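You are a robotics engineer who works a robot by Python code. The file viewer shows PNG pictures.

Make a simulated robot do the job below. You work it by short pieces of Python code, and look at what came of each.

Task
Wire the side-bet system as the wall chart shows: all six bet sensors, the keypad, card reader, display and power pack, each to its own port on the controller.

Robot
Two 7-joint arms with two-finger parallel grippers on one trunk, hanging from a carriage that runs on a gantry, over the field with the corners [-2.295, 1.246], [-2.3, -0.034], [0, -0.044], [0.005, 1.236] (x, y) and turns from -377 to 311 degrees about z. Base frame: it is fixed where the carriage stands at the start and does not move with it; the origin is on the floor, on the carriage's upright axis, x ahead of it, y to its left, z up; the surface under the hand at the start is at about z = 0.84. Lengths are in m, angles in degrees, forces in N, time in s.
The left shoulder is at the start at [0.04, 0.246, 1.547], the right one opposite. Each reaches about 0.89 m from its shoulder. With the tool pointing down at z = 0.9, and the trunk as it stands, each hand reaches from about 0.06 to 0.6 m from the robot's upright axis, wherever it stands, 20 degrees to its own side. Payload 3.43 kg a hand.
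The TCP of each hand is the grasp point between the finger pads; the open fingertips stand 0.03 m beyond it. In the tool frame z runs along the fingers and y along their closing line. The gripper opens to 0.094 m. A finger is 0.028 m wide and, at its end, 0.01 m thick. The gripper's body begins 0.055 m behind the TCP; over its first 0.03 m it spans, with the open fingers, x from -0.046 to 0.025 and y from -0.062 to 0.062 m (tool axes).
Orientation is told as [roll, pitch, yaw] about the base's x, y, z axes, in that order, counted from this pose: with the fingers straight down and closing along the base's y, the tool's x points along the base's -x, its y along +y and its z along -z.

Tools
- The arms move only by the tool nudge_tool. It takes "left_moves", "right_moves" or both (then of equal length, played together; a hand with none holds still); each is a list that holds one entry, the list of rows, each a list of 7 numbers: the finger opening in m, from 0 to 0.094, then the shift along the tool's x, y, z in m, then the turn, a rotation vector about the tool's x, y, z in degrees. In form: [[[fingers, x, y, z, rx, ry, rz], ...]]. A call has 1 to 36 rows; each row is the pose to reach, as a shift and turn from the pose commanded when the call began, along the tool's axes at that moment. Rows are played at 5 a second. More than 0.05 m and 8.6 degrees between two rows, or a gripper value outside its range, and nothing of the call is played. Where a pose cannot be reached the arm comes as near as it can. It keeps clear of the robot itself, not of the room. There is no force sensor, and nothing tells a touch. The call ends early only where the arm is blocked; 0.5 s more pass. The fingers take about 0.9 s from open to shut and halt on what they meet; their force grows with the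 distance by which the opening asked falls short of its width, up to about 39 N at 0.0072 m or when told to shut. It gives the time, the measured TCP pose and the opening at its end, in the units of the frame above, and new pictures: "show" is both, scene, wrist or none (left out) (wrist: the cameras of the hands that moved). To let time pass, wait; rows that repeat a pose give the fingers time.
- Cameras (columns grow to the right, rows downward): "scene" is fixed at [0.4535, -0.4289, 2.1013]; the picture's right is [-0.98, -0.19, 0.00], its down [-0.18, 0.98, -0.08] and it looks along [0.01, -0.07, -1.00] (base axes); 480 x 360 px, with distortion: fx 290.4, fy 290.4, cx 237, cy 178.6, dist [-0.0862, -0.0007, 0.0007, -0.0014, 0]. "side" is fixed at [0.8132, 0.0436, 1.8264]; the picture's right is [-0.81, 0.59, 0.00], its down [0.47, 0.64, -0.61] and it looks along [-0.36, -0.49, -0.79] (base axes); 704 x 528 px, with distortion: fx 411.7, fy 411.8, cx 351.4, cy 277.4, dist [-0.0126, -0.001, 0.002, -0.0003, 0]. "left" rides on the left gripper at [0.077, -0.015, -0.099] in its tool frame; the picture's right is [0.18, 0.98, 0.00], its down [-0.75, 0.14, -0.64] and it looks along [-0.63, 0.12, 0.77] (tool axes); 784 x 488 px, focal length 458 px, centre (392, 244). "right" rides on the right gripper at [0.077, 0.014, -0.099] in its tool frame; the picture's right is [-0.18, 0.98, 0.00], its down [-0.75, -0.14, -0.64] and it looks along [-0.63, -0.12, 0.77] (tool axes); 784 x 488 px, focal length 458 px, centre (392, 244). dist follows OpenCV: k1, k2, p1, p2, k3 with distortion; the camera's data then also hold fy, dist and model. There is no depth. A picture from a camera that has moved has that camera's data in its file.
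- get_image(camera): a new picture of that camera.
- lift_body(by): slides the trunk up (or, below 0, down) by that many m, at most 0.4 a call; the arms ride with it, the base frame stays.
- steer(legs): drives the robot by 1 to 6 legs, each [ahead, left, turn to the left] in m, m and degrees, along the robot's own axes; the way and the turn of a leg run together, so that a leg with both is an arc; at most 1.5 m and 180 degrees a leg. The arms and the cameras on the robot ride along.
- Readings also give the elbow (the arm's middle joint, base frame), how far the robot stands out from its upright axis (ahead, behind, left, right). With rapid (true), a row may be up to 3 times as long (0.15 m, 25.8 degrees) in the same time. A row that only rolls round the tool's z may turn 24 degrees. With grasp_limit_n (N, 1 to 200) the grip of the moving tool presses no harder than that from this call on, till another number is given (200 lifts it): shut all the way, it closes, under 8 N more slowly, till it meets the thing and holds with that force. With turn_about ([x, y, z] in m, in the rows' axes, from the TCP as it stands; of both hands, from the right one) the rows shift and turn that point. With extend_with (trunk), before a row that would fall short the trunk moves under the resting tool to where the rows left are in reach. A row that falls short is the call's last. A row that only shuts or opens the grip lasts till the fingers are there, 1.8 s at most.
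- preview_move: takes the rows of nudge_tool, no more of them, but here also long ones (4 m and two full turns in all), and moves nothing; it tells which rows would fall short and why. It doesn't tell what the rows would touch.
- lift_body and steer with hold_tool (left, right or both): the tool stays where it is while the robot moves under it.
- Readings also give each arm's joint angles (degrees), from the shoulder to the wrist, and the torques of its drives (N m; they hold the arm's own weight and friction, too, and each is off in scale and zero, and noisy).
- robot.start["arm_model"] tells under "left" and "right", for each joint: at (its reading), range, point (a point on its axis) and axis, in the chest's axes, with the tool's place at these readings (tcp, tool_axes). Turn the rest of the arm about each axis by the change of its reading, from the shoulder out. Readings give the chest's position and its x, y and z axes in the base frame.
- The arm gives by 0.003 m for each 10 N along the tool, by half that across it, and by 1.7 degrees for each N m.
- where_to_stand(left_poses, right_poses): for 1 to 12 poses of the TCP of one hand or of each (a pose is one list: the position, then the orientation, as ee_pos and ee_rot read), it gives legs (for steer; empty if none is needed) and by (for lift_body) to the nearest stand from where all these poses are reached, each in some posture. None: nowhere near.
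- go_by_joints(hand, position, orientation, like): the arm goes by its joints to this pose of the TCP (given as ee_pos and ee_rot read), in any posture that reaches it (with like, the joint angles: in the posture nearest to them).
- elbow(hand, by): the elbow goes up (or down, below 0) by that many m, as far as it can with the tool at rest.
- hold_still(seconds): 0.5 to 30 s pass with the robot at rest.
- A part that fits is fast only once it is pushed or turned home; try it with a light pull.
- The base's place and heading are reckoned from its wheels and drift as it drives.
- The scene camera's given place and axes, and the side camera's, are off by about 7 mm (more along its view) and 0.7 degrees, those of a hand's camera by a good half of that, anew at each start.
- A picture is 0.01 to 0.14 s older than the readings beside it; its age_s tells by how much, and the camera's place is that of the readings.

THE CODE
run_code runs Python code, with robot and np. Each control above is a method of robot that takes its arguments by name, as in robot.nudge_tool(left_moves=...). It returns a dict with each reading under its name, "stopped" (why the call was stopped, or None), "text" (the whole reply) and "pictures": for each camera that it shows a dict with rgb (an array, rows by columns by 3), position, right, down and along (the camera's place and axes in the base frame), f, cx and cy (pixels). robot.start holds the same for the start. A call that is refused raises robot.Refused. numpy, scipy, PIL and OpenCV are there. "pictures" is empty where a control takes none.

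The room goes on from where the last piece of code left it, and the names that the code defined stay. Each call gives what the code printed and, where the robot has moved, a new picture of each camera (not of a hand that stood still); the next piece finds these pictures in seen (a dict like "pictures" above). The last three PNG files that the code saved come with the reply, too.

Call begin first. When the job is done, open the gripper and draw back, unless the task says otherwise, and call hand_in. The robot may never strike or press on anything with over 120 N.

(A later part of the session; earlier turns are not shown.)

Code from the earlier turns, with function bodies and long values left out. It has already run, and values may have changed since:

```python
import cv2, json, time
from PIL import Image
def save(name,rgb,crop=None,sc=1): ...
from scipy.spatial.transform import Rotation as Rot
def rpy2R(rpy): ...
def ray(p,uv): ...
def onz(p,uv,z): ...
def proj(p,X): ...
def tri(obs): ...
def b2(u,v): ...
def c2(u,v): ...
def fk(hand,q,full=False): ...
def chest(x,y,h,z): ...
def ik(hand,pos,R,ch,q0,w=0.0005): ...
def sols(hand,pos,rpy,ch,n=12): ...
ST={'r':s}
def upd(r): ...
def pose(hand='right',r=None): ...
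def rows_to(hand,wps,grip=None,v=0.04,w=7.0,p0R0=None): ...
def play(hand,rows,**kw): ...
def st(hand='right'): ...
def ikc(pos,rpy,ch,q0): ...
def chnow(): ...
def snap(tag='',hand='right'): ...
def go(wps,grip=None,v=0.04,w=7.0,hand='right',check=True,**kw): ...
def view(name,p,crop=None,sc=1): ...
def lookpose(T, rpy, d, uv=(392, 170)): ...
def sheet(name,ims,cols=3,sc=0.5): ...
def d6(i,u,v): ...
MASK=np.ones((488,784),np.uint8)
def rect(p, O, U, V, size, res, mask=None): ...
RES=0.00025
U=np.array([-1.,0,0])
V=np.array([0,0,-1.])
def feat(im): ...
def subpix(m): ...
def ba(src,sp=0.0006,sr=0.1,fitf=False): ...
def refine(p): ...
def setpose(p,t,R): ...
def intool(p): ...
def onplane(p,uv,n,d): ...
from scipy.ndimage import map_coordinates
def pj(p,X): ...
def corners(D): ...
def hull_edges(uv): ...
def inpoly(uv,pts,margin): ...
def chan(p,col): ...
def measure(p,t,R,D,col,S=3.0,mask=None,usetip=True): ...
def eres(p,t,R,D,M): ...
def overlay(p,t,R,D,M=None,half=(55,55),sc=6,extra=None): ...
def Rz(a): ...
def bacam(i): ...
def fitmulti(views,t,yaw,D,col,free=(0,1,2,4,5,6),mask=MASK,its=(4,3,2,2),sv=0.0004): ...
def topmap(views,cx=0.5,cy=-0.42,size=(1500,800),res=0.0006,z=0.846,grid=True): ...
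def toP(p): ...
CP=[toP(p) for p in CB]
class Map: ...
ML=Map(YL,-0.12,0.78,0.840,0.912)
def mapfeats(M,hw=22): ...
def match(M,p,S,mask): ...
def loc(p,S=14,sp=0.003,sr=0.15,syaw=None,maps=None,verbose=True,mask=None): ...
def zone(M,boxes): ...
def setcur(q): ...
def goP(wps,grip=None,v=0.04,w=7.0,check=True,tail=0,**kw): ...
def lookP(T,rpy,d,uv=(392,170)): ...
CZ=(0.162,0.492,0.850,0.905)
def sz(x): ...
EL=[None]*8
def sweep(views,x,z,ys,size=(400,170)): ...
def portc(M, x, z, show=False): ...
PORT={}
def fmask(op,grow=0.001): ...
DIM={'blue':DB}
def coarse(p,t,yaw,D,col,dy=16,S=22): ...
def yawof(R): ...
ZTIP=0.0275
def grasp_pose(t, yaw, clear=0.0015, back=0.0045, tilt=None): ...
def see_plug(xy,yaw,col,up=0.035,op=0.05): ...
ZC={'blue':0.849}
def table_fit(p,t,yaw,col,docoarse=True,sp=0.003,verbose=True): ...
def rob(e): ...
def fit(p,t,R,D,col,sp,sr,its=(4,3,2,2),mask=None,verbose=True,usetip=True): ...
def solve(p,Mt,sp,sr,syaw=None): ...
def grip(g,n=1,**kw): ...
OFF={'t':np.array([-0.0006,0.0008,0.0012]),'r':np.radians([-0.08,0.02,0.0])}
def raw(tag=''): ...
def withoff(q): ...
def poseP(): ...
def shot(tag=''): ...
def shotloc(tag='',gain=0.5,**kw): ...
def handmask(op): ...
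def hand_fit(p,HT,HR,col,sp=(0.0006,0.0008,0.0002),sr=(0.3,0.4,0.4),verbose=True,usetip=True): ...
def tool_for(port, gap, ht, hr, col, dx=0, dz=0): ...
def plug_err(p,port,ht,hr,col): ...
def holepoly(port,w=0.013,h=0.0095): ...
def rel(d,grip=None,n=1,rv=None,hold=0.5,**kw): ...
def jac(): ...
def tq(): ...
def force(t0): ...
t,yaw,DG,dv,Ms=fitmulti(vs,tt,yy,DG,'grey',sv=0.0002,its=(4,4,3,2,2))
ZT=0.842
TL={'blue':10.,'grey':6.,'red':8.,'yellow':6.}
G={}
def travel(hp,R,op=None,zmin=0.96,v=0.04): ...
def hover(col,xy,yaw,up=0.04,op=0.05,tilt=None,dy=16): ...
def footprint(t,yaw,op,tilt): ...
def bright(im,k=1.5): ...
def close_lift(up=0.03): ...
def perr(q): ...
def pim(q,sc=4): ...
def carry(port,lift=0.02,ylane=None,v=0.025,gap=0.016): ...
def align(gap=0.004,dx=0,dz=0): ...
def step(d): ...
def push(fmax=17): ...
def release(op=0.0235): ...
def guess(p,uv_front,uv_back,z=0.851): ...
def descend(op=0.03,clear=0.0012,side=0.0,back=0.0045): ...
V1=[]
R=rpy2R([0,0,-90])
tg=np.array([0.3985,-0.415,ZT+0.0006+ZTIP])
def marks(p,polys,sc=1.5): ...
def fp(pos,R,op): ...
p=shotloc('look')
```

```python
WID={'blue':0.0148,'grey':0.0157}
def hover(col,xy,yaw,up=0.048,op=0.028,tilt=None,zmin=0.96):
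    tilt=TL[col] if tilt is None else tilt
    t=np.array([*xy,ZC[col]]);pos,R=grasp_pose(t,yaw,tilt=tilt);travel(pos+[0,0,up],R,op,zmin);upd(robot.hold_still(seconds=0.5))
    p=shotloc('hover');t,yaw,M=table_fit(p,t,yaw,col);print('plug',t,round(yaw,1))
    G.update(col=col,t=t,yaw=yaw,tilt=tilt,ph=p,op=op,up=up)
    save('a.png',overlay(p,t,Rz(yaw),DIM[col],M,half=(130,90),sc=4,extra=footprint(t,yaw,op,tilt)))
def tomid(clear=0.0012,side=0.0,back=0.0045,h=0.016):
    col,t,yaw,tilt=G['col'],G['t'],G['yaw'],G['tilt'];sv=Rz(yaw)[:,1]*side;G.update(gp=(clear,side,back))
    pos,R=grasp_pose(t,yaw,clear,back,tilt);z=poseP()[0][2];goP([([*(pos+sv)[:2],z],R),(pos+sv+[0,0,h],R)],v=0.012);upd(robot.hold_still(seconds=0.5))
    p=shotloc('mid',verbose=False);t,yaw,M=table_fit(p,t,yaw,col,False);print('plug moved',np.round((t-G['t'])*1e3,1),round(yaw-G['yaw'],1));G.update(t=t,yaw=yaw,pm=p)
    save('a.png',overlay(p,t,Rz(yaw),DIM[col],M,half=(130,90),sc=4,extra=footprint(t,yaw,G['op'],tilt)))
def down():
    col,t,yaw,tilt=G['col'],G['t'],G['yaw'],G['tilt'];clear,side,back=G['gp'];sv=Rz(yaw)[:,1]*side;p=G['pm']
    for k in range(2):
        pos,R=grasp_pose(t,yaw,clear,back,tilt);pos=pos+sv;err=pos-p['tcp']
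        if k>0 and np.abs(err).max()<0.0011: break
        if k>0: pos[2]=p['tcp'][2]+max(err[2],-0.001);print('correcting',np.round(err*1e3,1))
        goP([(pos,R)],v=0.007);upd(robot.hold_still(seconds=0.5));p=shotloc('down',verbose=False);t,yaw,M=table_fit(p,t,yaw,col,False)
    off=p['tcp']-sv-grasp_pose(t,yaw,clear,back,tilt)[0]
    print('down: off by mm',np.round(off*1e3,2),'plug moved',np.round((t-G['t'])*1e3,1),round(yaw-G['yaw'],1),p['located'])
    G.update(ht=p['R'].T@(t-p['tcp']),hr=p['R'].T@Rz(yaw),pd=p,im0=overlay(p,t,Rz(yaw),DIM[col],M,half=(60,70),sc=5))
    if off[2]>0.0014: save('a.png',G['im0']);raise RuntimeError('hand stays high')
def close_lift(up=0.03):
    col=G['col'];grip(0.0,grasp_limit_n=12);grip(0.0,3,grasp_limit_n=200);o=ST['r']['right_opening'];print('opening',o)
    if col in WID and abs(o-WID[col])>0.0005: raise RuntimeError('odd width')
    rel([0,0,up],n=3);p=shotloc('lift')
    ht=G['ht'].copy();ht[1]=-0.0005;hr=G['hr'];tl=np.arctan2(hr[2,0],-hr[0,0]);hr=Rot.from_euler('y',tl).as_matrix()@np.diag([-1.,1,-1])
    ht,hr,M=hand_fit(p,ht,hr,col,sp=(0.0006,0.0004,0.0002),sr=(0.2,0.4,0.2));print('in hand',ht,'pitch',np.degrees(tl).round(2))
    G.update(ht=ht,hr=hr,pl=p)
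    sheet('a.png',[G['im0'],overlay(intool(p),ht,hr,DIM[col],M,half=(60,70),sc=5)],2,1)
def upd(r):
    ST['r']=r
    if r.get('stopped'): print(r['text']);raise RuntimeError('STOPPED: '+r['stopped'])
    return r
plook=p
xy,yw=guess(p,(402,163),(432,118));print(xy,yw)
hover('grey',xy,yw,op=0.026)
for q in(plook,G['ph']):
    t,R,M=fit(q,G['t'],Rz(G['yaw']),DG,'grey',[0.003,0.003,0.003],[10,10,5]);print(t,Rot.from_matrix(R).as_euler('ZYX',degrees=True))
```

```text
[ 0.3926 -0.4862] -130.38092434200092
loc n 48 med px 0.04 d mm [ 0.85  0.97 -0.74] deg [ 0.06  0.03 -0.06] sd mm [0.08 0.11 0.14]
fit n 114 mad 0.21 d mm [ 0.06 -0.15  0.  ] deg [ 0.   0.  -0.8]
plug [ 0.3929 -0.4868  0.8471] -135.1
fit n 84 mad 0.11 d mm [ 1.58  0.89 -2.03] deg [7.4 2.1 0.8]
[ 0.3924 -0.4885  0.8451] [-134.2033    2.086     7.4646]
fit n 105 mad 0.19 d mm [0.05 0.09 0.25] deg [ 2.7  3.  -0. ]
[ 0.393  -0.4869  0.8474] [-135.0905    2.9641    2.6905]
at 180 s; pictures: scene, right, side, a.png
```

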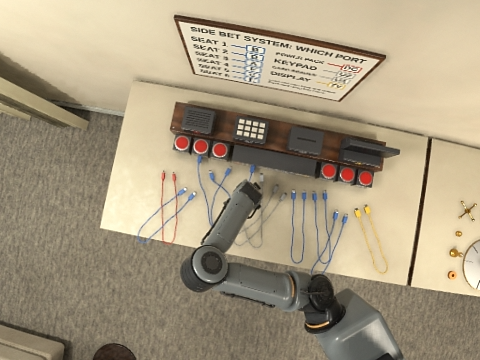

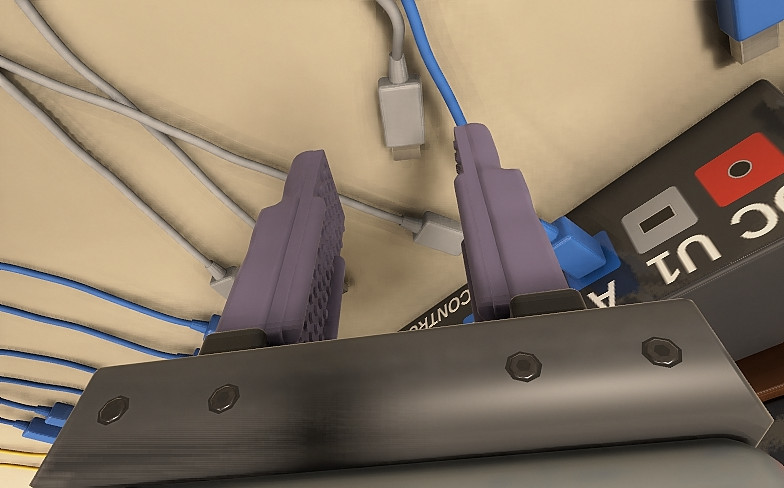

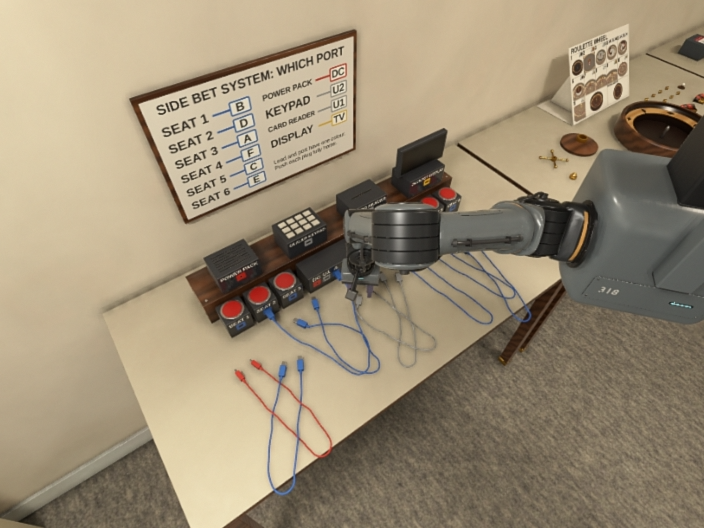

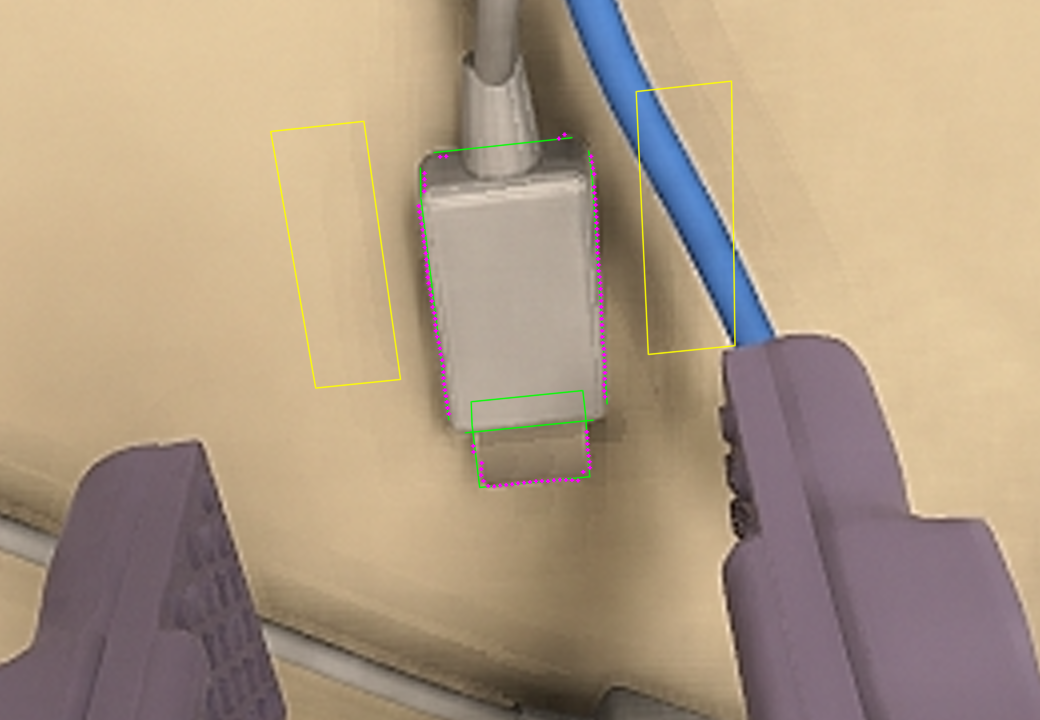

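```python
st()
def cable3d(p,q,uvs,col='blue',z0=0.843,z1=0.90):
    out=[]
    for uv in uvs:
        # centre on the cable in p along the row
        us=np.arange(uv[0]-10,uv[0]+11);w=np.clip(chan(p,col)[int(uv[1]),us.astype(int)]-10,0,None);u=w@us/max(w.sum(),1e-6)
        zs=np.arange(z0,z1,0.0005);X=np.array([onz(p,(u,uv[1]),z) for z in zs]);g=pj(q,X)[0]
        b=map_coordinates(cv2.GaussianBlur(chan(q,col),(0,0),2),[g[:,1],g[:,0]],order=1);k=np.argmax(b);out.append([*X[k],b[k]])
    return np.array(out)
print(cable3d(G['ph'],plook,[(409,5),(418,35),(430,62),(445,92),(458,118)]))
print(footprint(G['t'],G['yaw'],0.026,6))
```

```text
right t 179.5 pos [0.4062, -0.4694, 0.9204] rot [0.1, -6.3, -130.8] open 0.0396 q [122.9, 38.3, 103.6, 125.7, 41.3, 3.1, -81.7] base [0.0033, -0.0339, 39.7] chest [0.0, -0.0353, 1.2489]
[[ 0.4379 -0.4499  0.8595 87.2745]
 [ 0.4334 -0.4581  0.861  85.7901]
 [ 0.4292 -0.4666  0.862  85.7978]
 [ 0.4254 -0.4775  0.864  86.9524]
 [ 0.4217 -0.487   0.8665 83.7328]]
[array([[ 0.406 , -0.4555,  0.8435],
       [ 0.3996, -0.4491,  0.8435],
       [ 0.3806, -0.468 ,  0.8463],
       [ 0.387 , -0.4744,  0.8463]]), array([[ 0.4243, -0.4739,  0.8435],
       [ 0.4307, -0.4803,  0.8435],
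       [ 0.4116, -0.4992,  0.8463],
       [ 0.4053, -0.4928,  0.8463]])]
at 180 s; pictures: none, as the robot has not moved
```

```python
grip(0.025,2,grasp_limit_n=200);st();setcur(G['ph'])
tomid(side=-0.015,h=0.0125);im1=G['pm']['rgb']
G['gp']=(0.0012,0,0.0045);pos,R=grasp_pose(G['t'],G['yaw'],0.0012,0.0045,G['tilt'])
goP([(pos+[0,0,0.0125],R)],v=0.005);upd(robot.hold_still(seconds=0.5));p=shotloc('mid');G['pm']=p;t,yaw,M=table_fit(p,G['t'],G['yaw'],'grey',False);G.update(t=t,yaw=yaw)
sheet('a.png',[im1[:350,190:590],p['rgb'][:350,190:590]],2,1.8)
```

```text
right t 180.7 pos [0.4062, -0.4695, 0.9204] rot [0.1, -6.3, -130.8] open 0.0249 q [122.9, 38.3, 103.7, 125.7, 41.3, 3.1, -81.7] base [0.0033, -0.0339, 39.7] chest [0.0, -0.0353, 1.2489]
fit n 52 mad 0.14 d mm [-0.58 -0.59  0.  ] deg [0.  0.  0.2]
plug moved [-0.   0.8 -0. ] 0.2
loc n 8 med px 0.08 d mm [ 0.39 -0.75  0.27] deg [0.   0.06 0.01] sd mm [0.22 0.38 0.25]
fit n 102 mad 0.35 d mm [0.67 0.34 0.  ] deg [ 0.   0.  -0.3]
at 184 s; pictures: scene, right, side, a.png
```

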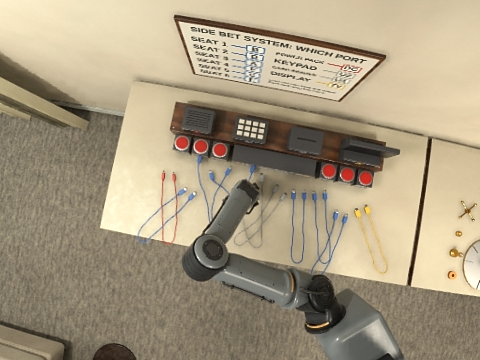

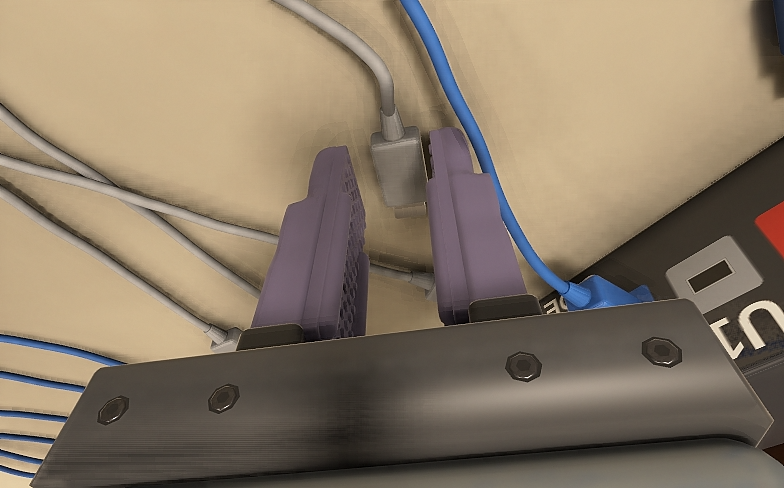

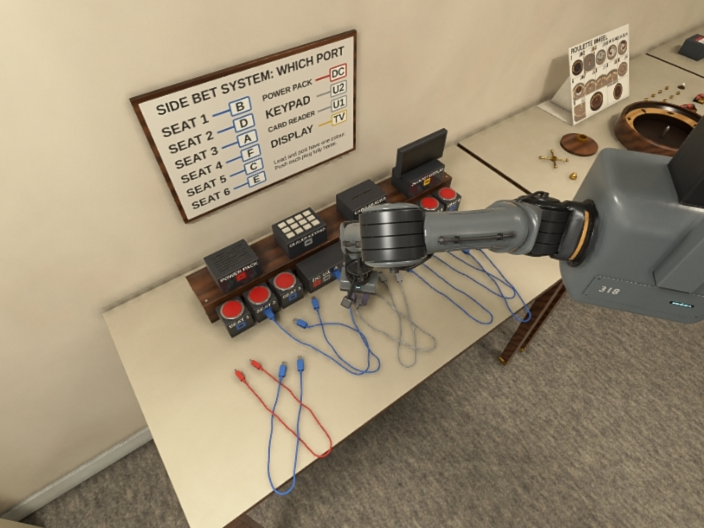

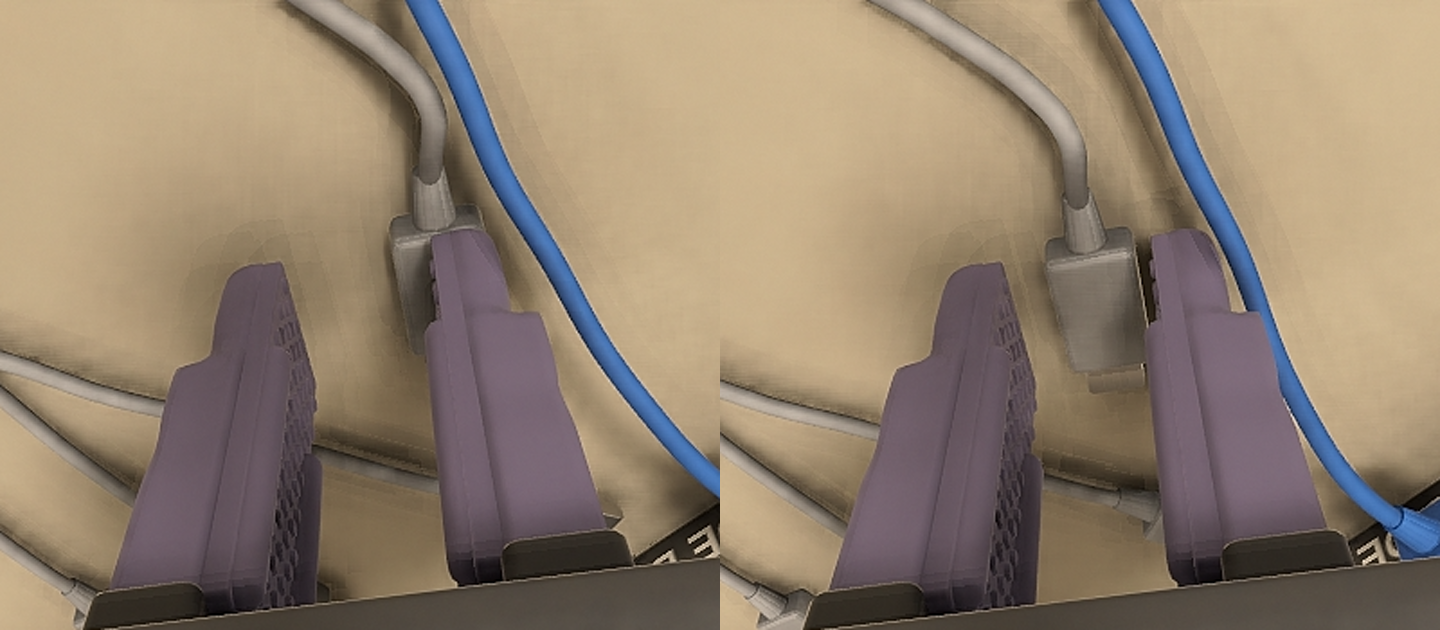

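```python
down()
p=G['pd'];t,R,M=fit(p,p['tcp']+p['R']@G['ht'],p['R']@G['hr'],DG,'grey',[0.003,0.003,0.001],[10,10,5]);print(t,Rot.from_matrix(R).as_euler('ZYX',degrees=True))
close_lift(0.035);st()
ht,hr,M=hand_fit(G['pl'],G['ht'],G['hr'],'grey',sp=(0.002,0.0004,0.001),sr=(0.2,4,0.2))
```

```text
fit n 99 mad 0.48 d mm [-0.83  0.28  0.  ] deg [0.  0.  0.9]
correcting [1.3 1.2 0.1]
fit n 97 mad 0.32 d mm [ 0.84 -0.85  0.  ] deg [ 0.   0.  -0.6]
down: off by mm [0.52 0.43 0.81] plug moved [-0.4  0.4 -0. ] 0.4 False
fit n 102 mad 0.38 d mm [0.12 0.09 0.13] deg [4.  0.8 0.7]
[ 0.3923 -0.4864  0.8472] [-134.1848    0.8015    4.0386]
opening 0.0156
loc n 24 med px 0.03 d mm [-0.89 -0.06 -0.6 ] deg [-0.02 -0.03  0.02] sd mm [0.18 0.19 0.17]
fit n 18 mad 0.20 d mm [ 0.08  0.04 -0.  ] deg [ 0.  0. -0.]
in hand [-0.0189 -0.0005  0.0277] pitch 5.73
right t 189.4 pos [0.4082, -0.4714, 0.9058] rot [-0.2, -5.7, -134.8] open 0.0156 q [122.2, 41.1, 105.9, 123.3, 40.4, 2.8, -77.4] base [0.0033, -0.0339, 39.7] chest [0.0001, -0.0358, 1.2509]
fit n 18 mad 0.16 d mm [ 0.01  0.01 -0.  ] deg [0.  0.2 0. ]
at 189 s; pictures: scene, right, side, a.png
```

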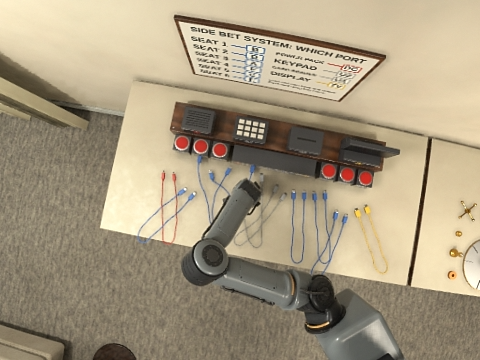

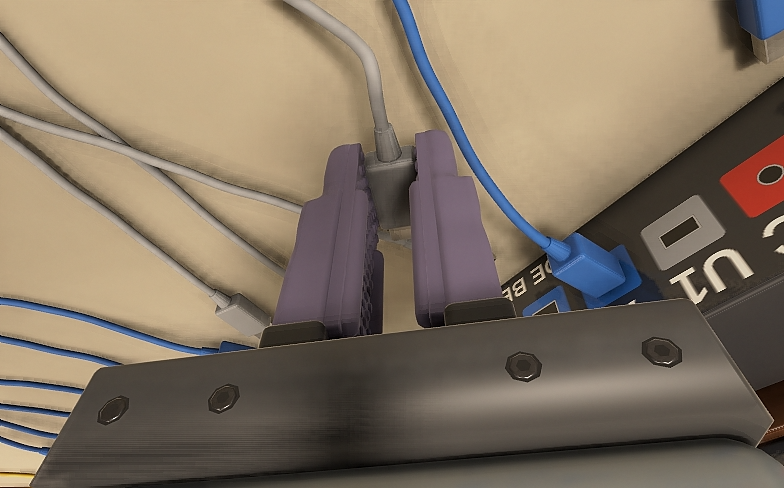

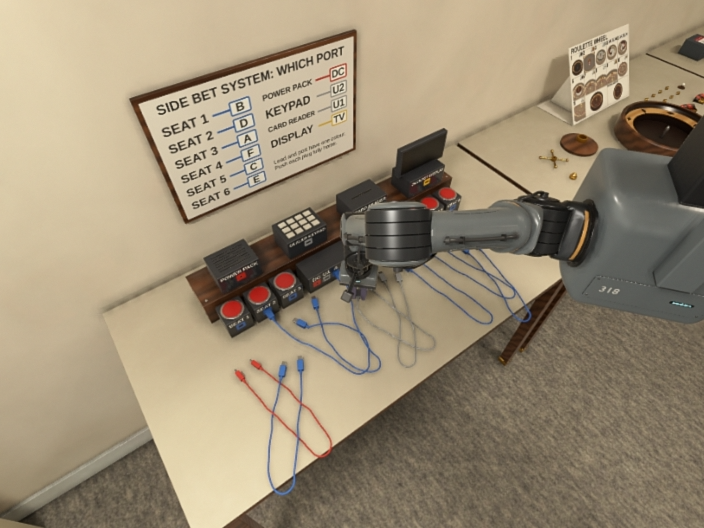

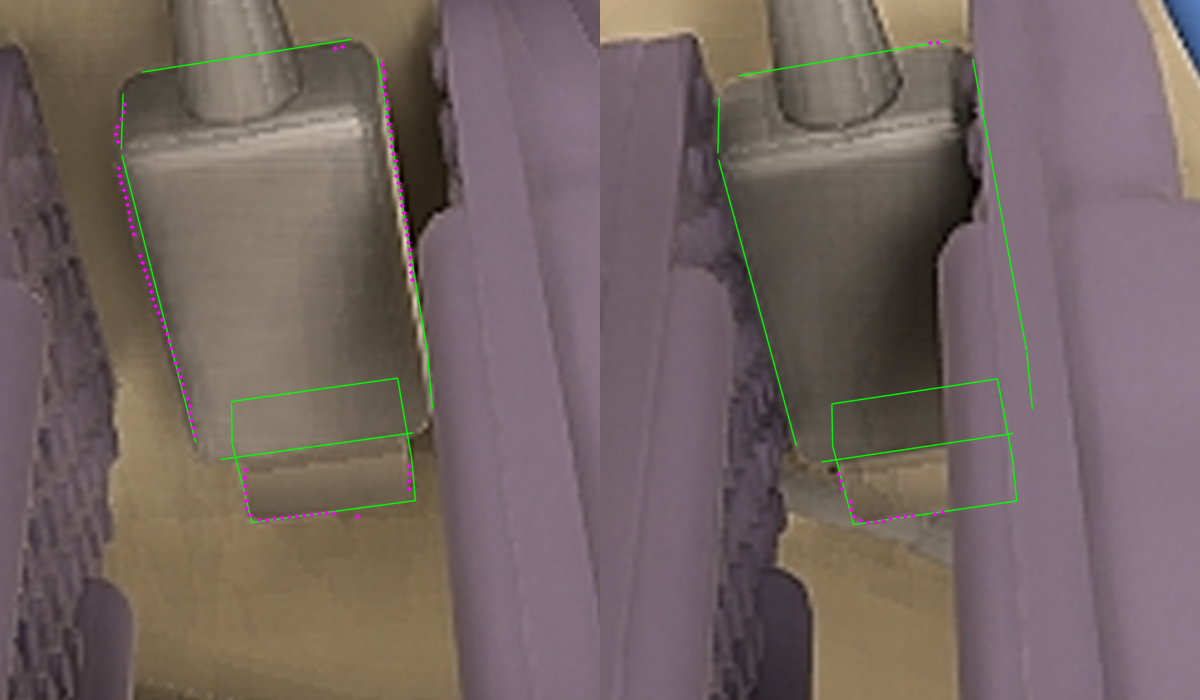

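```python
def carry(port,lift=0.022,ylane=None,v=0.02,gap=0.009,via=None):
    G['port']=port;pos,R=tool_for(port,gap,G['ht'],G['hr'],G['col']);cur=poseP()[0];zz=max(pos[2]+lift,cur[2])
    yl=pos[1]+0.012 if ylane is None else ylane
    wps=[([cur[0],max(cur[1],pos[1]+0.012),zz],None)]+[(w_,R) for w_ in (via or [])]+[([pos[0],yl,zz],R)]
    goP(wps,v=v,w=6);upd(robot.hold_still(seconds=0.5));q=shotloc('over');G['pover']=q;print('over',np.round(perr(q)[0],1))
    goP([([pos[0],pos[1],zz],R),(pos,R)],v=0.008);upd(robot.hold_still(seconds=0.5))
carry('U1',lift=0.026);align();ok=push();print(ok)
```

```text
loc n 155 med px 0.06 d mm [-0.67  0.5   0.06] deg [-0.03 -0.03 -0.09] sd mm [0.03 0.03 0.03]
over [-1.4 23.5 26.8]
loc n 121 med px 0.09 d mm [ 0.11  0.35 -0.01] deg [-0.02 -0.05  0.  ] sd mm [0.03 0.02 0.02]
align [0.18 7.02 1.89] [-0.17  0.02 -0.05] True
align [-0.53  4.91 -1.19] [-0.16  0.03 -0.06] True
align [ 0.74  4.2  -0.21] [-0.16  0.02 -0.06] True
align [ 0.7   4.19 -0.22] [-0.16  0.03 -0.06] True
align [-1.35  3.82 -0.27] [-0.16  0.03 -0.06] True
fit n 39 mad 0.17 d mm [ 0.07 -0.33  0.02] deg [0.  0.  0.1]
cmd [-0.4  0.8 -0.1] seen [ 0.27  1.14 -0.34] [-0.16  0.03 -0.06] F [-0.1  0.2  0.7] 
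cmd [-0.6 -2.2  0.2] seen [ 0.69 -0.22 -0.32] [ 0.08  0.04 -0.07] F [ 0.3 -2.   2.1] 
cmd [-0.6 -5.2  0.2] seen [ 0.69 -1.65 -0.37] [ 0.3   0.12 -0.15] F [ 1.2 -5.1  0.7] 
cmd [-0.6 -8.2  0.2] seen [ 0.38 -2.85 -0.37] [ 0.42  0.04 -0.1 ] F [ 0.5 -6.6 -0.1] 
cmd [ -0.6 -11.2   0.2] seen [ 0.4  -4.02 -0.4 ] [ 0.62  0.08 -0.14] F [ 1.3 -9.8 -1.3] 
cmd [ -0.6 -14.2   0.2] seen [ 0.37 -8.11 -0.45] [ 0.58  0.07 -0.08] F [ 1.5 -9.8 -0.9] 
cmd [ -0.6 -17.2   0.2] seen [ 0.39 -8.15 -0.51] [ 0.85  0.07 -0.03] F [  2.2 -15.6  -5.2] 
True
at 206 s; pictures: scene, right, side, b.png
```

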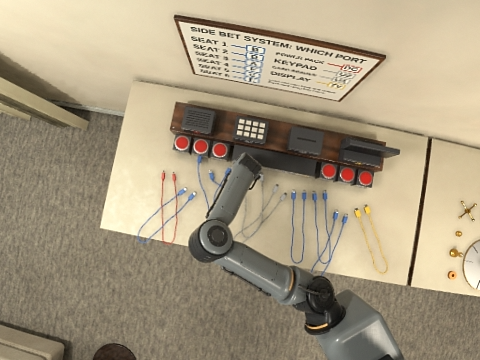

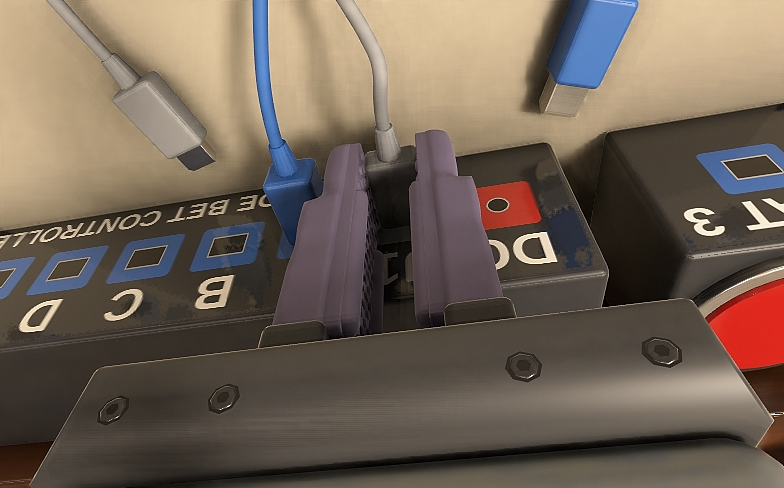

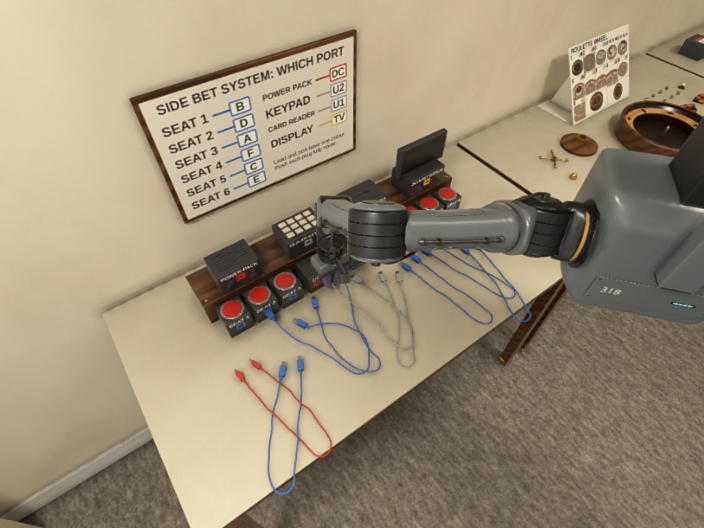

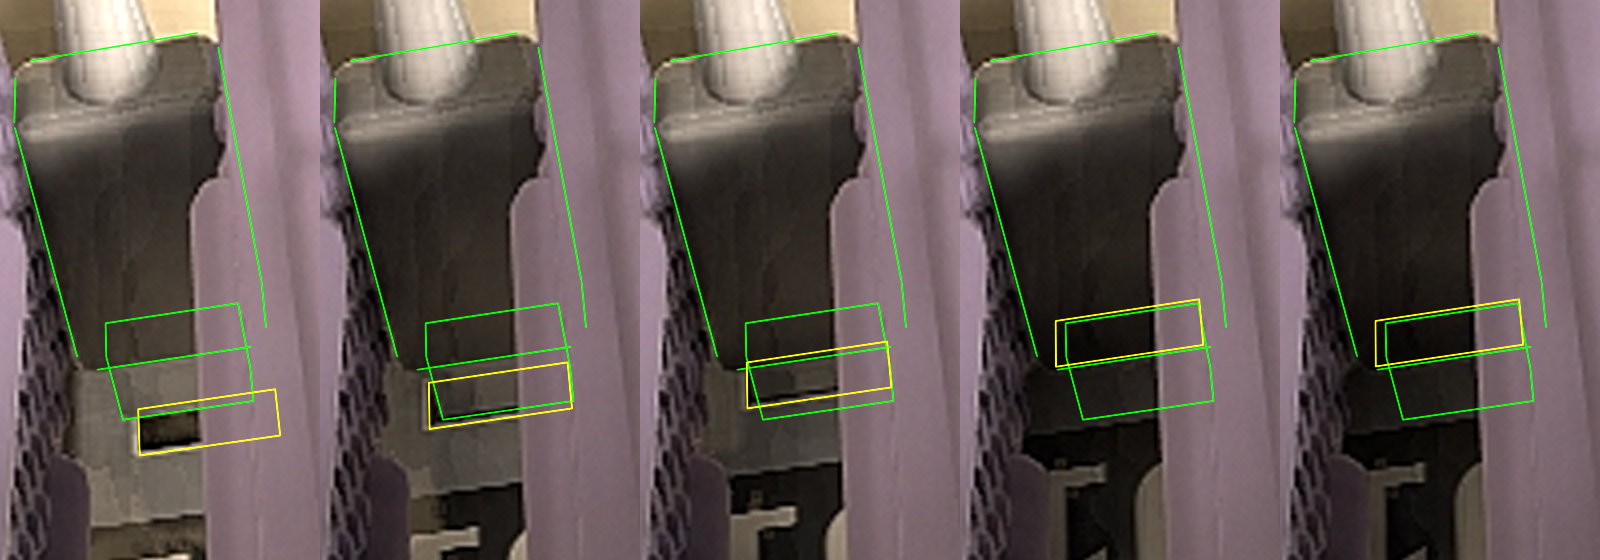

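```python
print(release())
goP([([0.45,-0.52,0.99],None),([0.55,-0.47,1.02],[0,-25,-90])]);grip(0.094);p=shotloc('pre-steer')
def shift(dx,dy=0):
    h=np.radians(ST['r']['robot x, y, heading'][2])
    upd(robot.steer(legs=[[float(dx*np.cos(h)+dy*np.sin(h)),float(-dx*np.sin(h)+dy*np.cos(h)),0]]));upd(robot.hold_still(seconds=0.5));st()
shift(-0.27)
p=shotloc('post-steer',S=40,sp=0.006,syaw=0.5,gain=1.0);print(OFF)
```

```text
cmd [-0.6 -5.9  0.2] seen [ 0.37 -8.15 -0.34] [-0.34 -0.08 -0.01] F [-1.8  3.9  4.9] 
cmd [-0.6 -7.9  0.2] seen [ 0.37 -8.14 -0.39] [-0.19  0.04 -0.07] F [-0.2  0.4  1.3] 
loc n 168 med px 0.07 d mm [ 0.18  0.01 -0.36] deg [-0.05 -0.03 -0.09] sd mm [0.02 0.03 0.02]
True
loc n 246 med px 0.05 d mm [-0.72 -0.36 -0.36] deg [ 0.06 -0.09  0.14] sd mm [0.03 0.09 0.08]
right t 216.8 pos [0.2825, -0.4694, 1.0223] rot [-0.1, -25.0, -90.3] open 0.0941 q [112.2, 13.9, 100.1, 116.6, 41.1, 10.7, -96.6] base [-0.2676, -0.0323, 39.5] chest [-0.2667, -0.0354, 1.2508]
loc n 245 med px 0.08 d mm [ 1.56 -0.85 -0.96] deg [ 0.19  0.01 -0.04] sd mm [0.07 0.09 0.07]
{'t': array([ 0.0015, -0.0006, -0.0006]), 'r': array([ 0.0027, -0.0001, -0.0004])}
at 217 s; pictures: scene, right, left, side, c.png
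```

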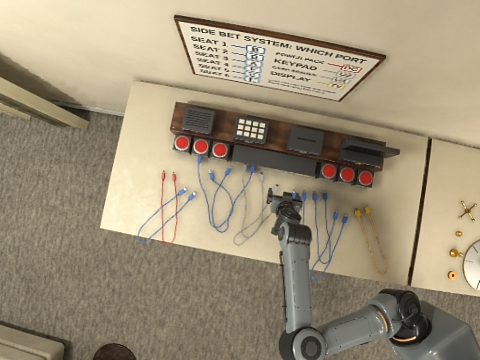

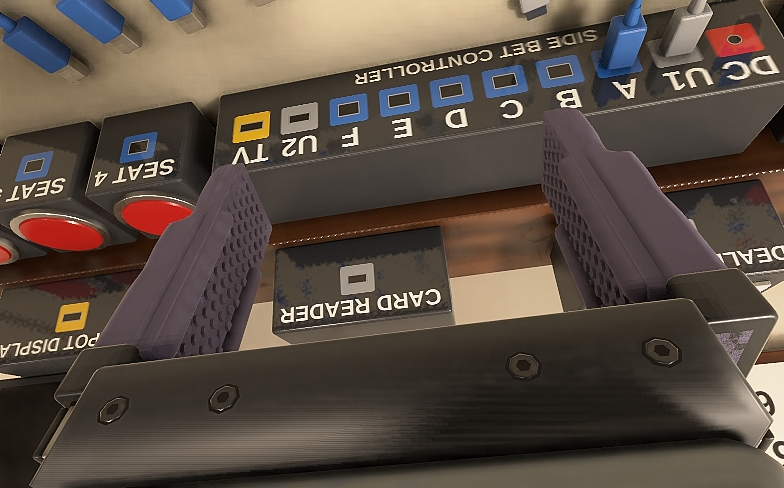

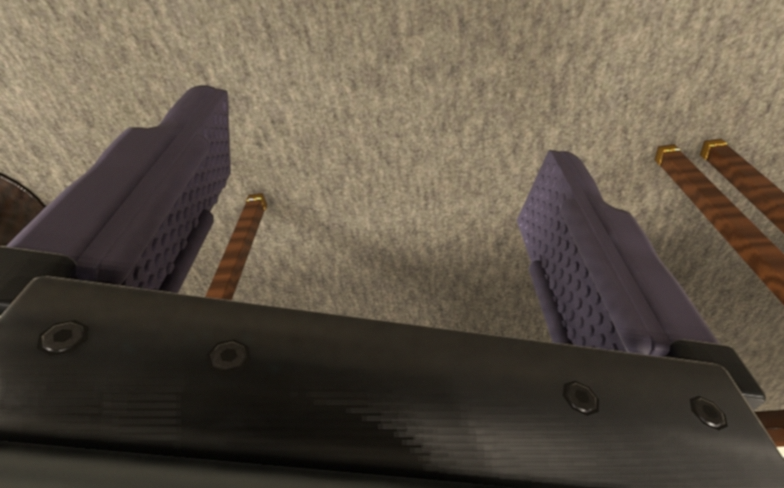

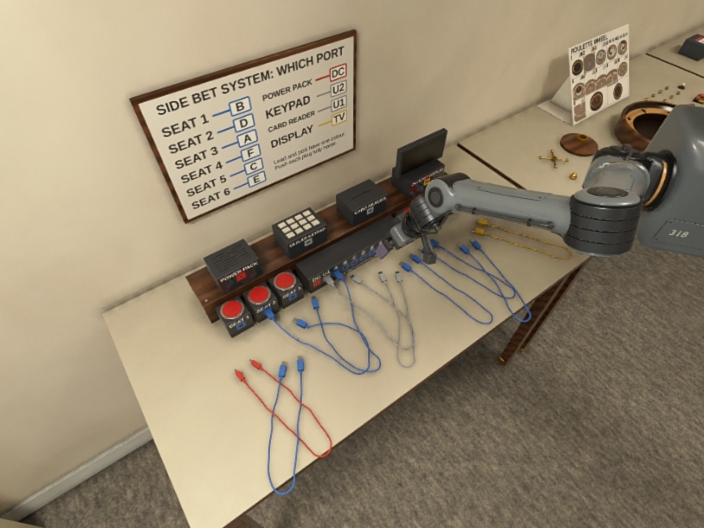

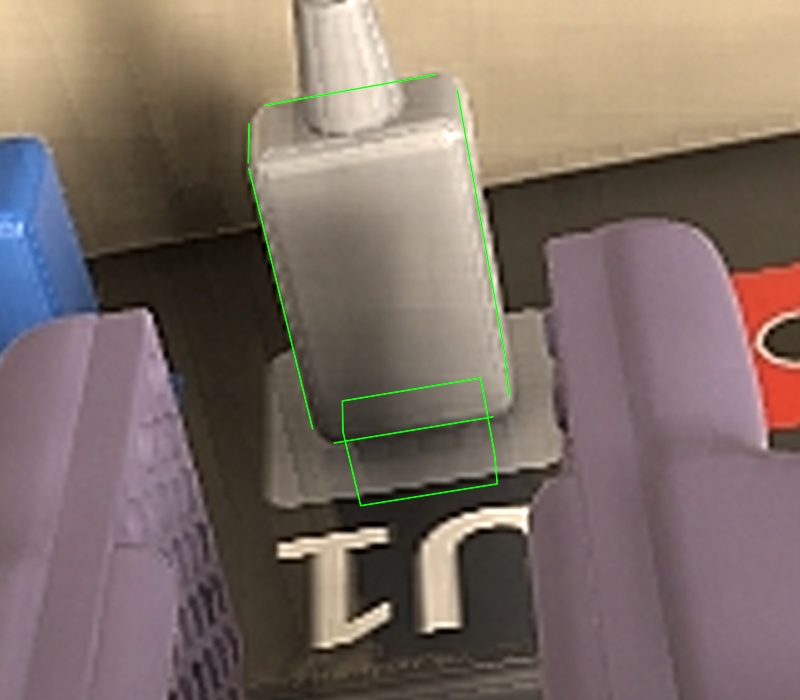

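```python
E2=[]
for T,rpy,d,uv in [([0.447,-0.66,0.965],[0,-30,-90],0.24,(392,215)),([0.40,-0.62,0.92],[0,-25,-80],0.28,(392,150)),([0.217,-0.66,0.965],[0,-30,-90],0.24,(392,215)),([0.22,-0.62,0.92],[0,-25,-100],0.28,(392,150)),([0.28,-0.58,0.88],[0,-25,-90],0.23,(392,110)),([0.21,-0.58,0.88],[0,-25,-90],0.22,(392,130)),([0.15,-0.58,0.88],[0,-25,-95],0.23,(392,100)),([0.09,-0.58,0.88],[0,-25,-105],0.24,(392,110))]:
    pos=lookP(T,rpy,d,uv);print(pos)
    try: goP((pos,rpy))
    except Exception as e: print(e);continue
    upd(robot.hold_still(seconds=0.5));E2.append(shotloc('ex',sp=0.002))
sheet('a.png',[p['rgb'][::-1,::-1] for p in E2],3,0.65)
```

```text
[ 0.4599 -0.5602  1.0125]
loc n 42 med px 0.08 d mm [-1.04  1.48  0.85] deg [-0.26 -0.02  0.01] sd mm [0.08 0.25 0.25]
[ 0.392  -0.51    1.0278]
loc n 270 med px 0.08 d mm [-0.84 -0.57 -0.33] deg [ 0.01 -0.01 -0.  ] sd mm [0.03 0.07 0.04]
[ 0.2299 -0.5602  1.0125]
loc n 11 med px 0.17 d mm [0.82 1.18 0.37] deg [0.02 0.11 0.16] sd mm [0.23 0.39 0.36]
[ 0.2501 -0.5139  1.0278]
loc n 88 med px 0.11 d mm [ 1.88 -0.6  -1.29] deg [-0.04  0.2  -0.21] sd mm [0.16 0.18 0.11]
[ 0.2837 -0.5217  0.9725]
loc n 197 med px 0.10 d mm [-0.55 -0.52  0.37] deg [ 0.08 -0.05  0.03] sd mm [0.04 0.05 0.03]
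[ 0.2145 -0.5236  0.9591]
loc n 151 med px 0.11 d mm [-0.45 -0.28  0.6 ] deg [ 0.06 -0.02 -0.01] sd mm [0.04 0.06 0.05]
[ 0.1577 -0.5252  0.9759]
loc n 76 med px 0.11 d mm [ 1.13  0.58 -0.06] deg [-0.12  0.18 -0.2 ] sd mm [0.09 0.15 0.1 ]
[ 0.1113 -0.5177  0.9791]
loc n 43 med px 0.14 d mm [ 1.07 -0.73 -0.15] deg [-0.06  0.04 -0.02] sd mm [0.15 0.23 0.16]
at 230 s; pictures: scene, right, side, a.png
```

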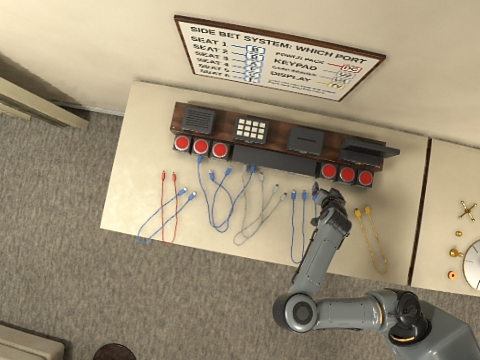

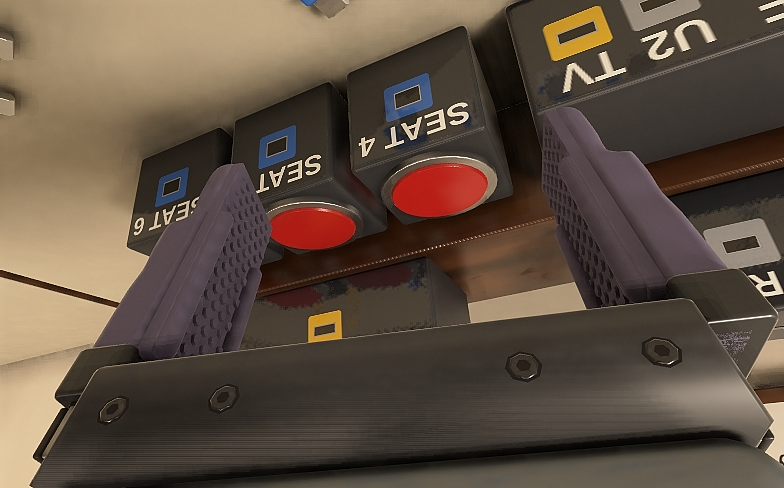

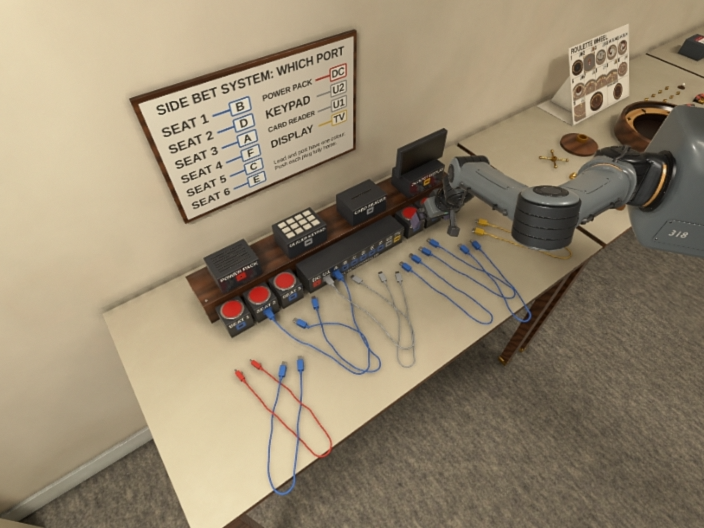

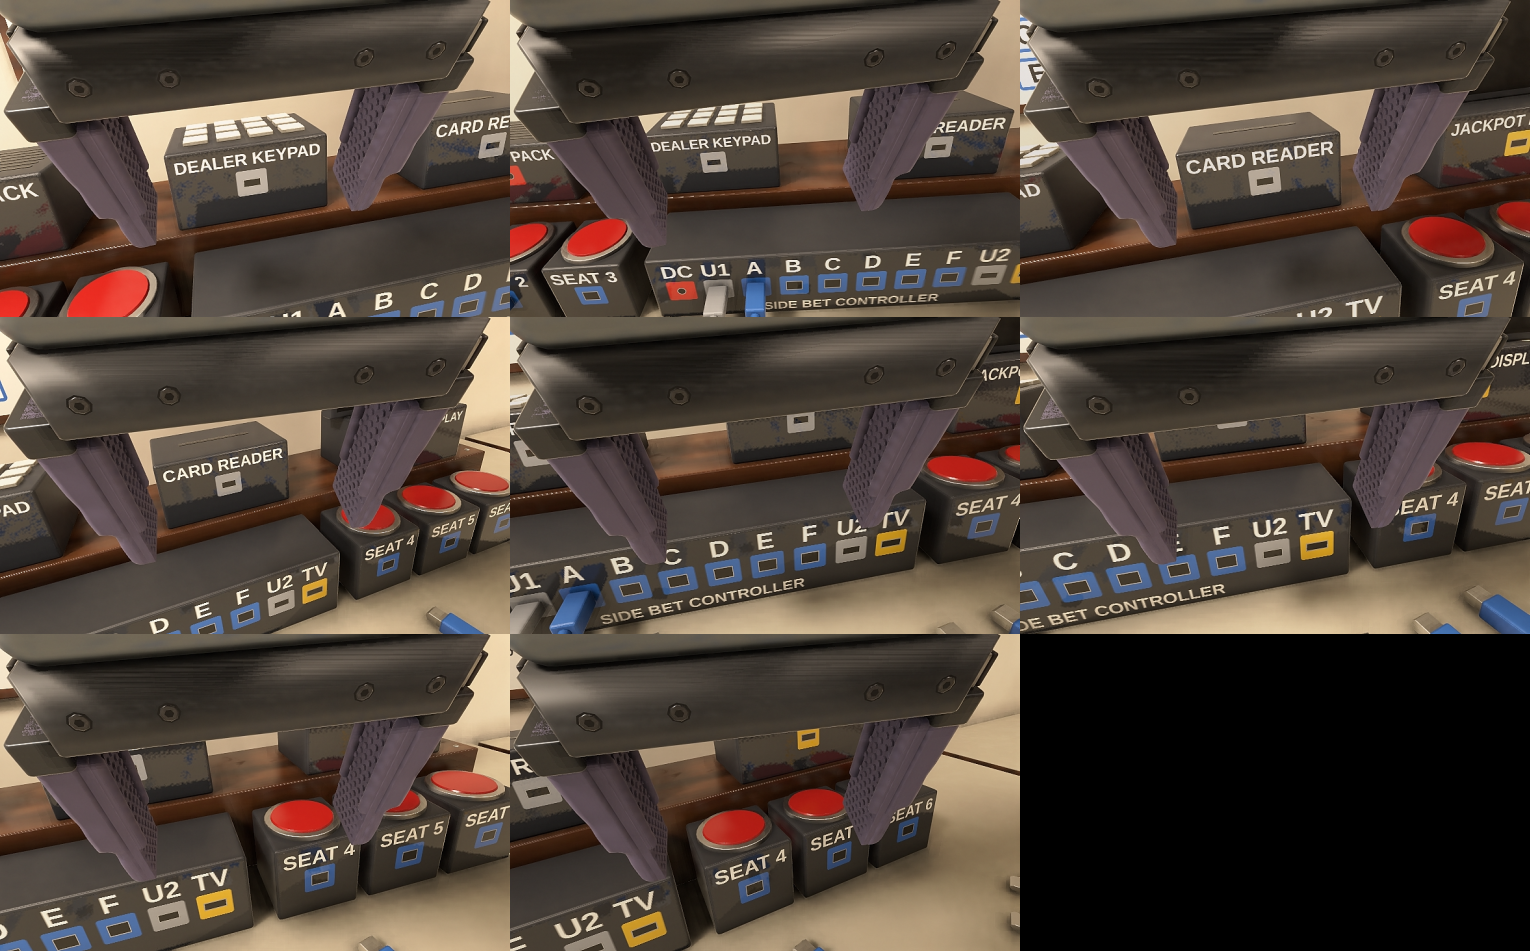

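```python
def build(s):
    acc=np.zeros((s.size[1],s.size[0],3));ws=np.zeros(acc.shape[:2])
    Xg=s.X(*np.meshgrid(np.arange(s.size[0]),np.arange(s.size[1])))
    for p,(xl,xh) in s.vw:
        im,m=rect(p,s.O,U,V,s.size,RES,p.get('mask',MASK));d=Xg-p['position'];dist=np.linalg.norm(d,axis=2)
        w=(np.abs(d[...,1])/dist**3)**3*(d@p['along']>0)*cv2.erode(m,np.ones((13,13),np.uint8))*((Xg[...,0]>xl)&(Xg[...,0]<xh))
        acc+=im*w[...,None];ws+=w
    s.im=(acc/np.maximum(ws,1e-9)[...,None]).astype(np.uint8);s.ok=(ws>0).astype(np.uint8);s.F=feat(s.im);s.ws=ws
Map.build=build
for p in E2: p['mask']=MASK
old=[(p,(0.262,1)) for p in CP+EL]
ML.vw=old;ML.build();zone(ML,[(0.268,0.492,0.850,0.905),sz(0.5565),sz(0.6365),sz(0.7165)]);mapfeats(ML)
for i in(4,5): E2[i]=loc(E2[i],sp=0.001,sr=0.1)
ML.vw=old+[(E2[i],(0.06,0.36)) for i in(4,5)];ML.build();ZL=[CZ,sz(0.5565),sz(0.6365),sz(0.7165)];zone(ML,ZL);mapfeats(ML)
for i in(6,7,3,1): E2[i]=loc(E2[i],sp=0.001,sr=0.1)
ML.vw=old+[(E2[i],(0.06,0.36)) for i in(4,5)]+[(E2[i],(-0.2,0.36)) for i in(6,7)];ML.build();ZL+=[sz(0.099),sz(0.019)];zone(ML,ZL);mapfeats(ML)
for i in(0,2): E2[i]=loc(E2[i],sp=0.001,sr=0.1)
for n,x in(('E',0.2785),('F',0.2457),('U2',0.213),('TV',0.180),('S4',0.099),('S5',0.019)): PORT[n],w_=portc(ML,x,0.8766);print(n,PORT[n],w_)
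for nm,x,vs in(('kp',0.447,[E2[0],E2[1],EL[0],EL[6],EL[7]]),('cr',0.217,[E2[1],E2[2],E2[3],E2[4],EL[0]])):
    ys=np.arange(-0.663,-0.657,0.00025);o=sweep(vs,x,0.972,ys,(440,130));k=np.argmax(o);print(nm,ys[k],o[max(k-2,0):k+3])
Image.fromarray(np.vstack([ML.im[:,1600:2600],ML.im[:,2500:3500]])).save('a.png')
```

```text
loc n 132 med px 0.08 d mm [-0.09 -0.03 -0.07] deg [-0.01 -0.03  0.03] sd mm [0.07 0.09 0.06]
loc n 78 med px 0.10 d mm [-0.04 -0.02 -0.02] deg [ 0.   -0.01  0.01] sd mm [0.06 0.13 0.1 ]
loc n 90 med px 0.08 d mm [-0.15 -0.16 -0.09] deg [ 0.03 -0.06  0.04] sd mm [0.08 0.13 0.09]
loc n 48 med px 0.06 d mm [-0.13 -0.23 -0.23] deg [ 0.03 -0.08 -0.  ] sd mm [0.13 0.2  0.14]
loc n 92 med px 0.05 d mm [-0.4   0.13  0.1 ] deg [-0.02 -0.13  0.09] sd mm [0.14 0.16 0.1 ]
loc n 271 med px 0.07 d mm [-0.02  0.01 -0.01] deg [-0.01 -0.01  0.01] sd mm [0.03 0.07 0.04]
loc n 36 med px 0.06 d mm [0.03 0.25 0.08] deg [-0.08 -0.01 -0.  ] sd mm [0.08 0.24 0.23]
loc n 47 med px 0.06 d mm [-0.27 -0.13 -0.25] deg [-0.11 -0.06 -0.13] sd mm [0.08 0.22 0.2 ]
E [ 0.2785 -0.58    0.8765] [24.7868 21.9951]
F [ 0.2457 -0.58    0.8766] [24.6312 21.9785]
U2 [ 0.213  -0.58    0.8766] [24.7973 22.0871]
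TV [ 0.1803 -0.58    0.8766] [24.9574 22.0863]
S4 [ 0.0995 -0.58    0.8766] [24.7912 21.8894]
S5 [ 0.02   -0.58    0.8766] [24.8867 21.8528]
kp -0.6595000000000004 [0.8183 0.8628 0.8815 0.8712 0.8322]
cr -0.6595000000000004 [0.9106 0.9285 0.9362 0.933  0.9188]
at 230 s; pictures: a.png
```

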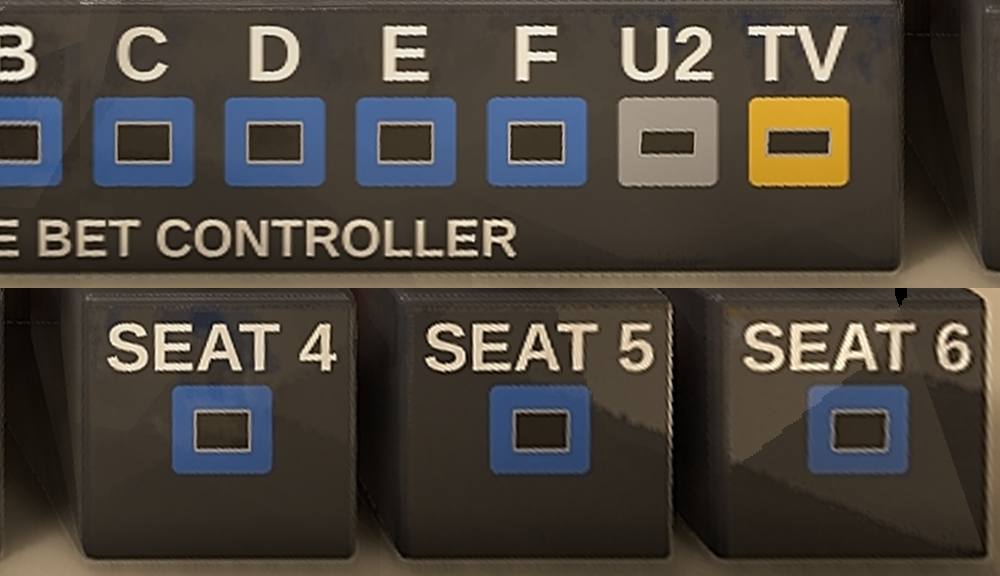

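```python
MU=Map(-0.6595,-0.10,0.76,0.930,1.000)
MU.vw=[(EL[i],(0.3,1)) for i in(0,2,4,6,7)]+[(E2[i],(-1,0.6)) for i in(0,1,2,3)];MU.build()
def portc(M,x,z):
    for it in range(3):
        u,v=M.uv([x,M.y,z]);F=M.F;res=[]
        for ax,half,span in((0,50,30),(1,44,36)):
            e=[]
            for sg in(-1,1):
                ss=np.arange(-12,12.01,0.25);tt=np.arange(-span,span+1,2.)
                a=sg*(half+ss)[:,None]+0*tt;b=tt+0*ss[:,None]
                pr=map_coordinates(F,[v+(b if ax==0 else a),u+(a if ax==0 else b)],order=1).mean(1);g=pr[:-8]-pr[8:];g=np.clip(g-0.5*g.max(),0,None)
                e.append(sg*(half+g@ss[4:-4]/g.sum()))
            res.append(e)
        X=M.X(u+np.mean(res[0]),v+np.mean(res[1]));x,z=X[0],X[2]
    return X,np.diff(res,axis=1).ravel()*RES*1e3
for n,x in(('PP',0.6765),('KP',0.4465),('CR',0.2165)): PORT[n],w_=portc(MU,x,0.9615);print(n,PORT[n],w_)
def uz(x): return (x-0.055,x+0.055,0.968,0.988)
def uz2(x): return (x-0.016,x+0.016,0.947,0.988)
ZU=[f(x) for x in(0.6765,0.4465,0.2165) for f in(uz,uz2)];zone(MU,ZU);mapfeats(MU);MAPS=[ML,MU];print(len(MU.pts))
save('b.png',np.vstack([MU.im[:,100:1500],MU.im[:,1400:2800]]))
hover('blue',(0.213,-0.498),-84,op=0.03)
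```

```text
PP [ 0.6755 -0.6595  0.9623] [28.759  21.8324]
KP [ 0.447  -0.6595  0.9614] [25.0695 22.0577]
CR [ 0.2178 -0.6595  0.961 ] [25.139  21.9663]
189
loc n 88 med px 0.06 d mm [-0.66  0.16  0.89] deg [ 0.14 -0.12  0.12] sd mm [0.06 0.05 0.12]
fit n 132 mad 0.18 d mm [ 0.04  0.97 -0.  ] deg [-0.  0.  3.]
plug [ 0.2157 -0.5039  0.849 ] -81.0
at 233 s; pictures: scene, right, side, b.png, a.png
```

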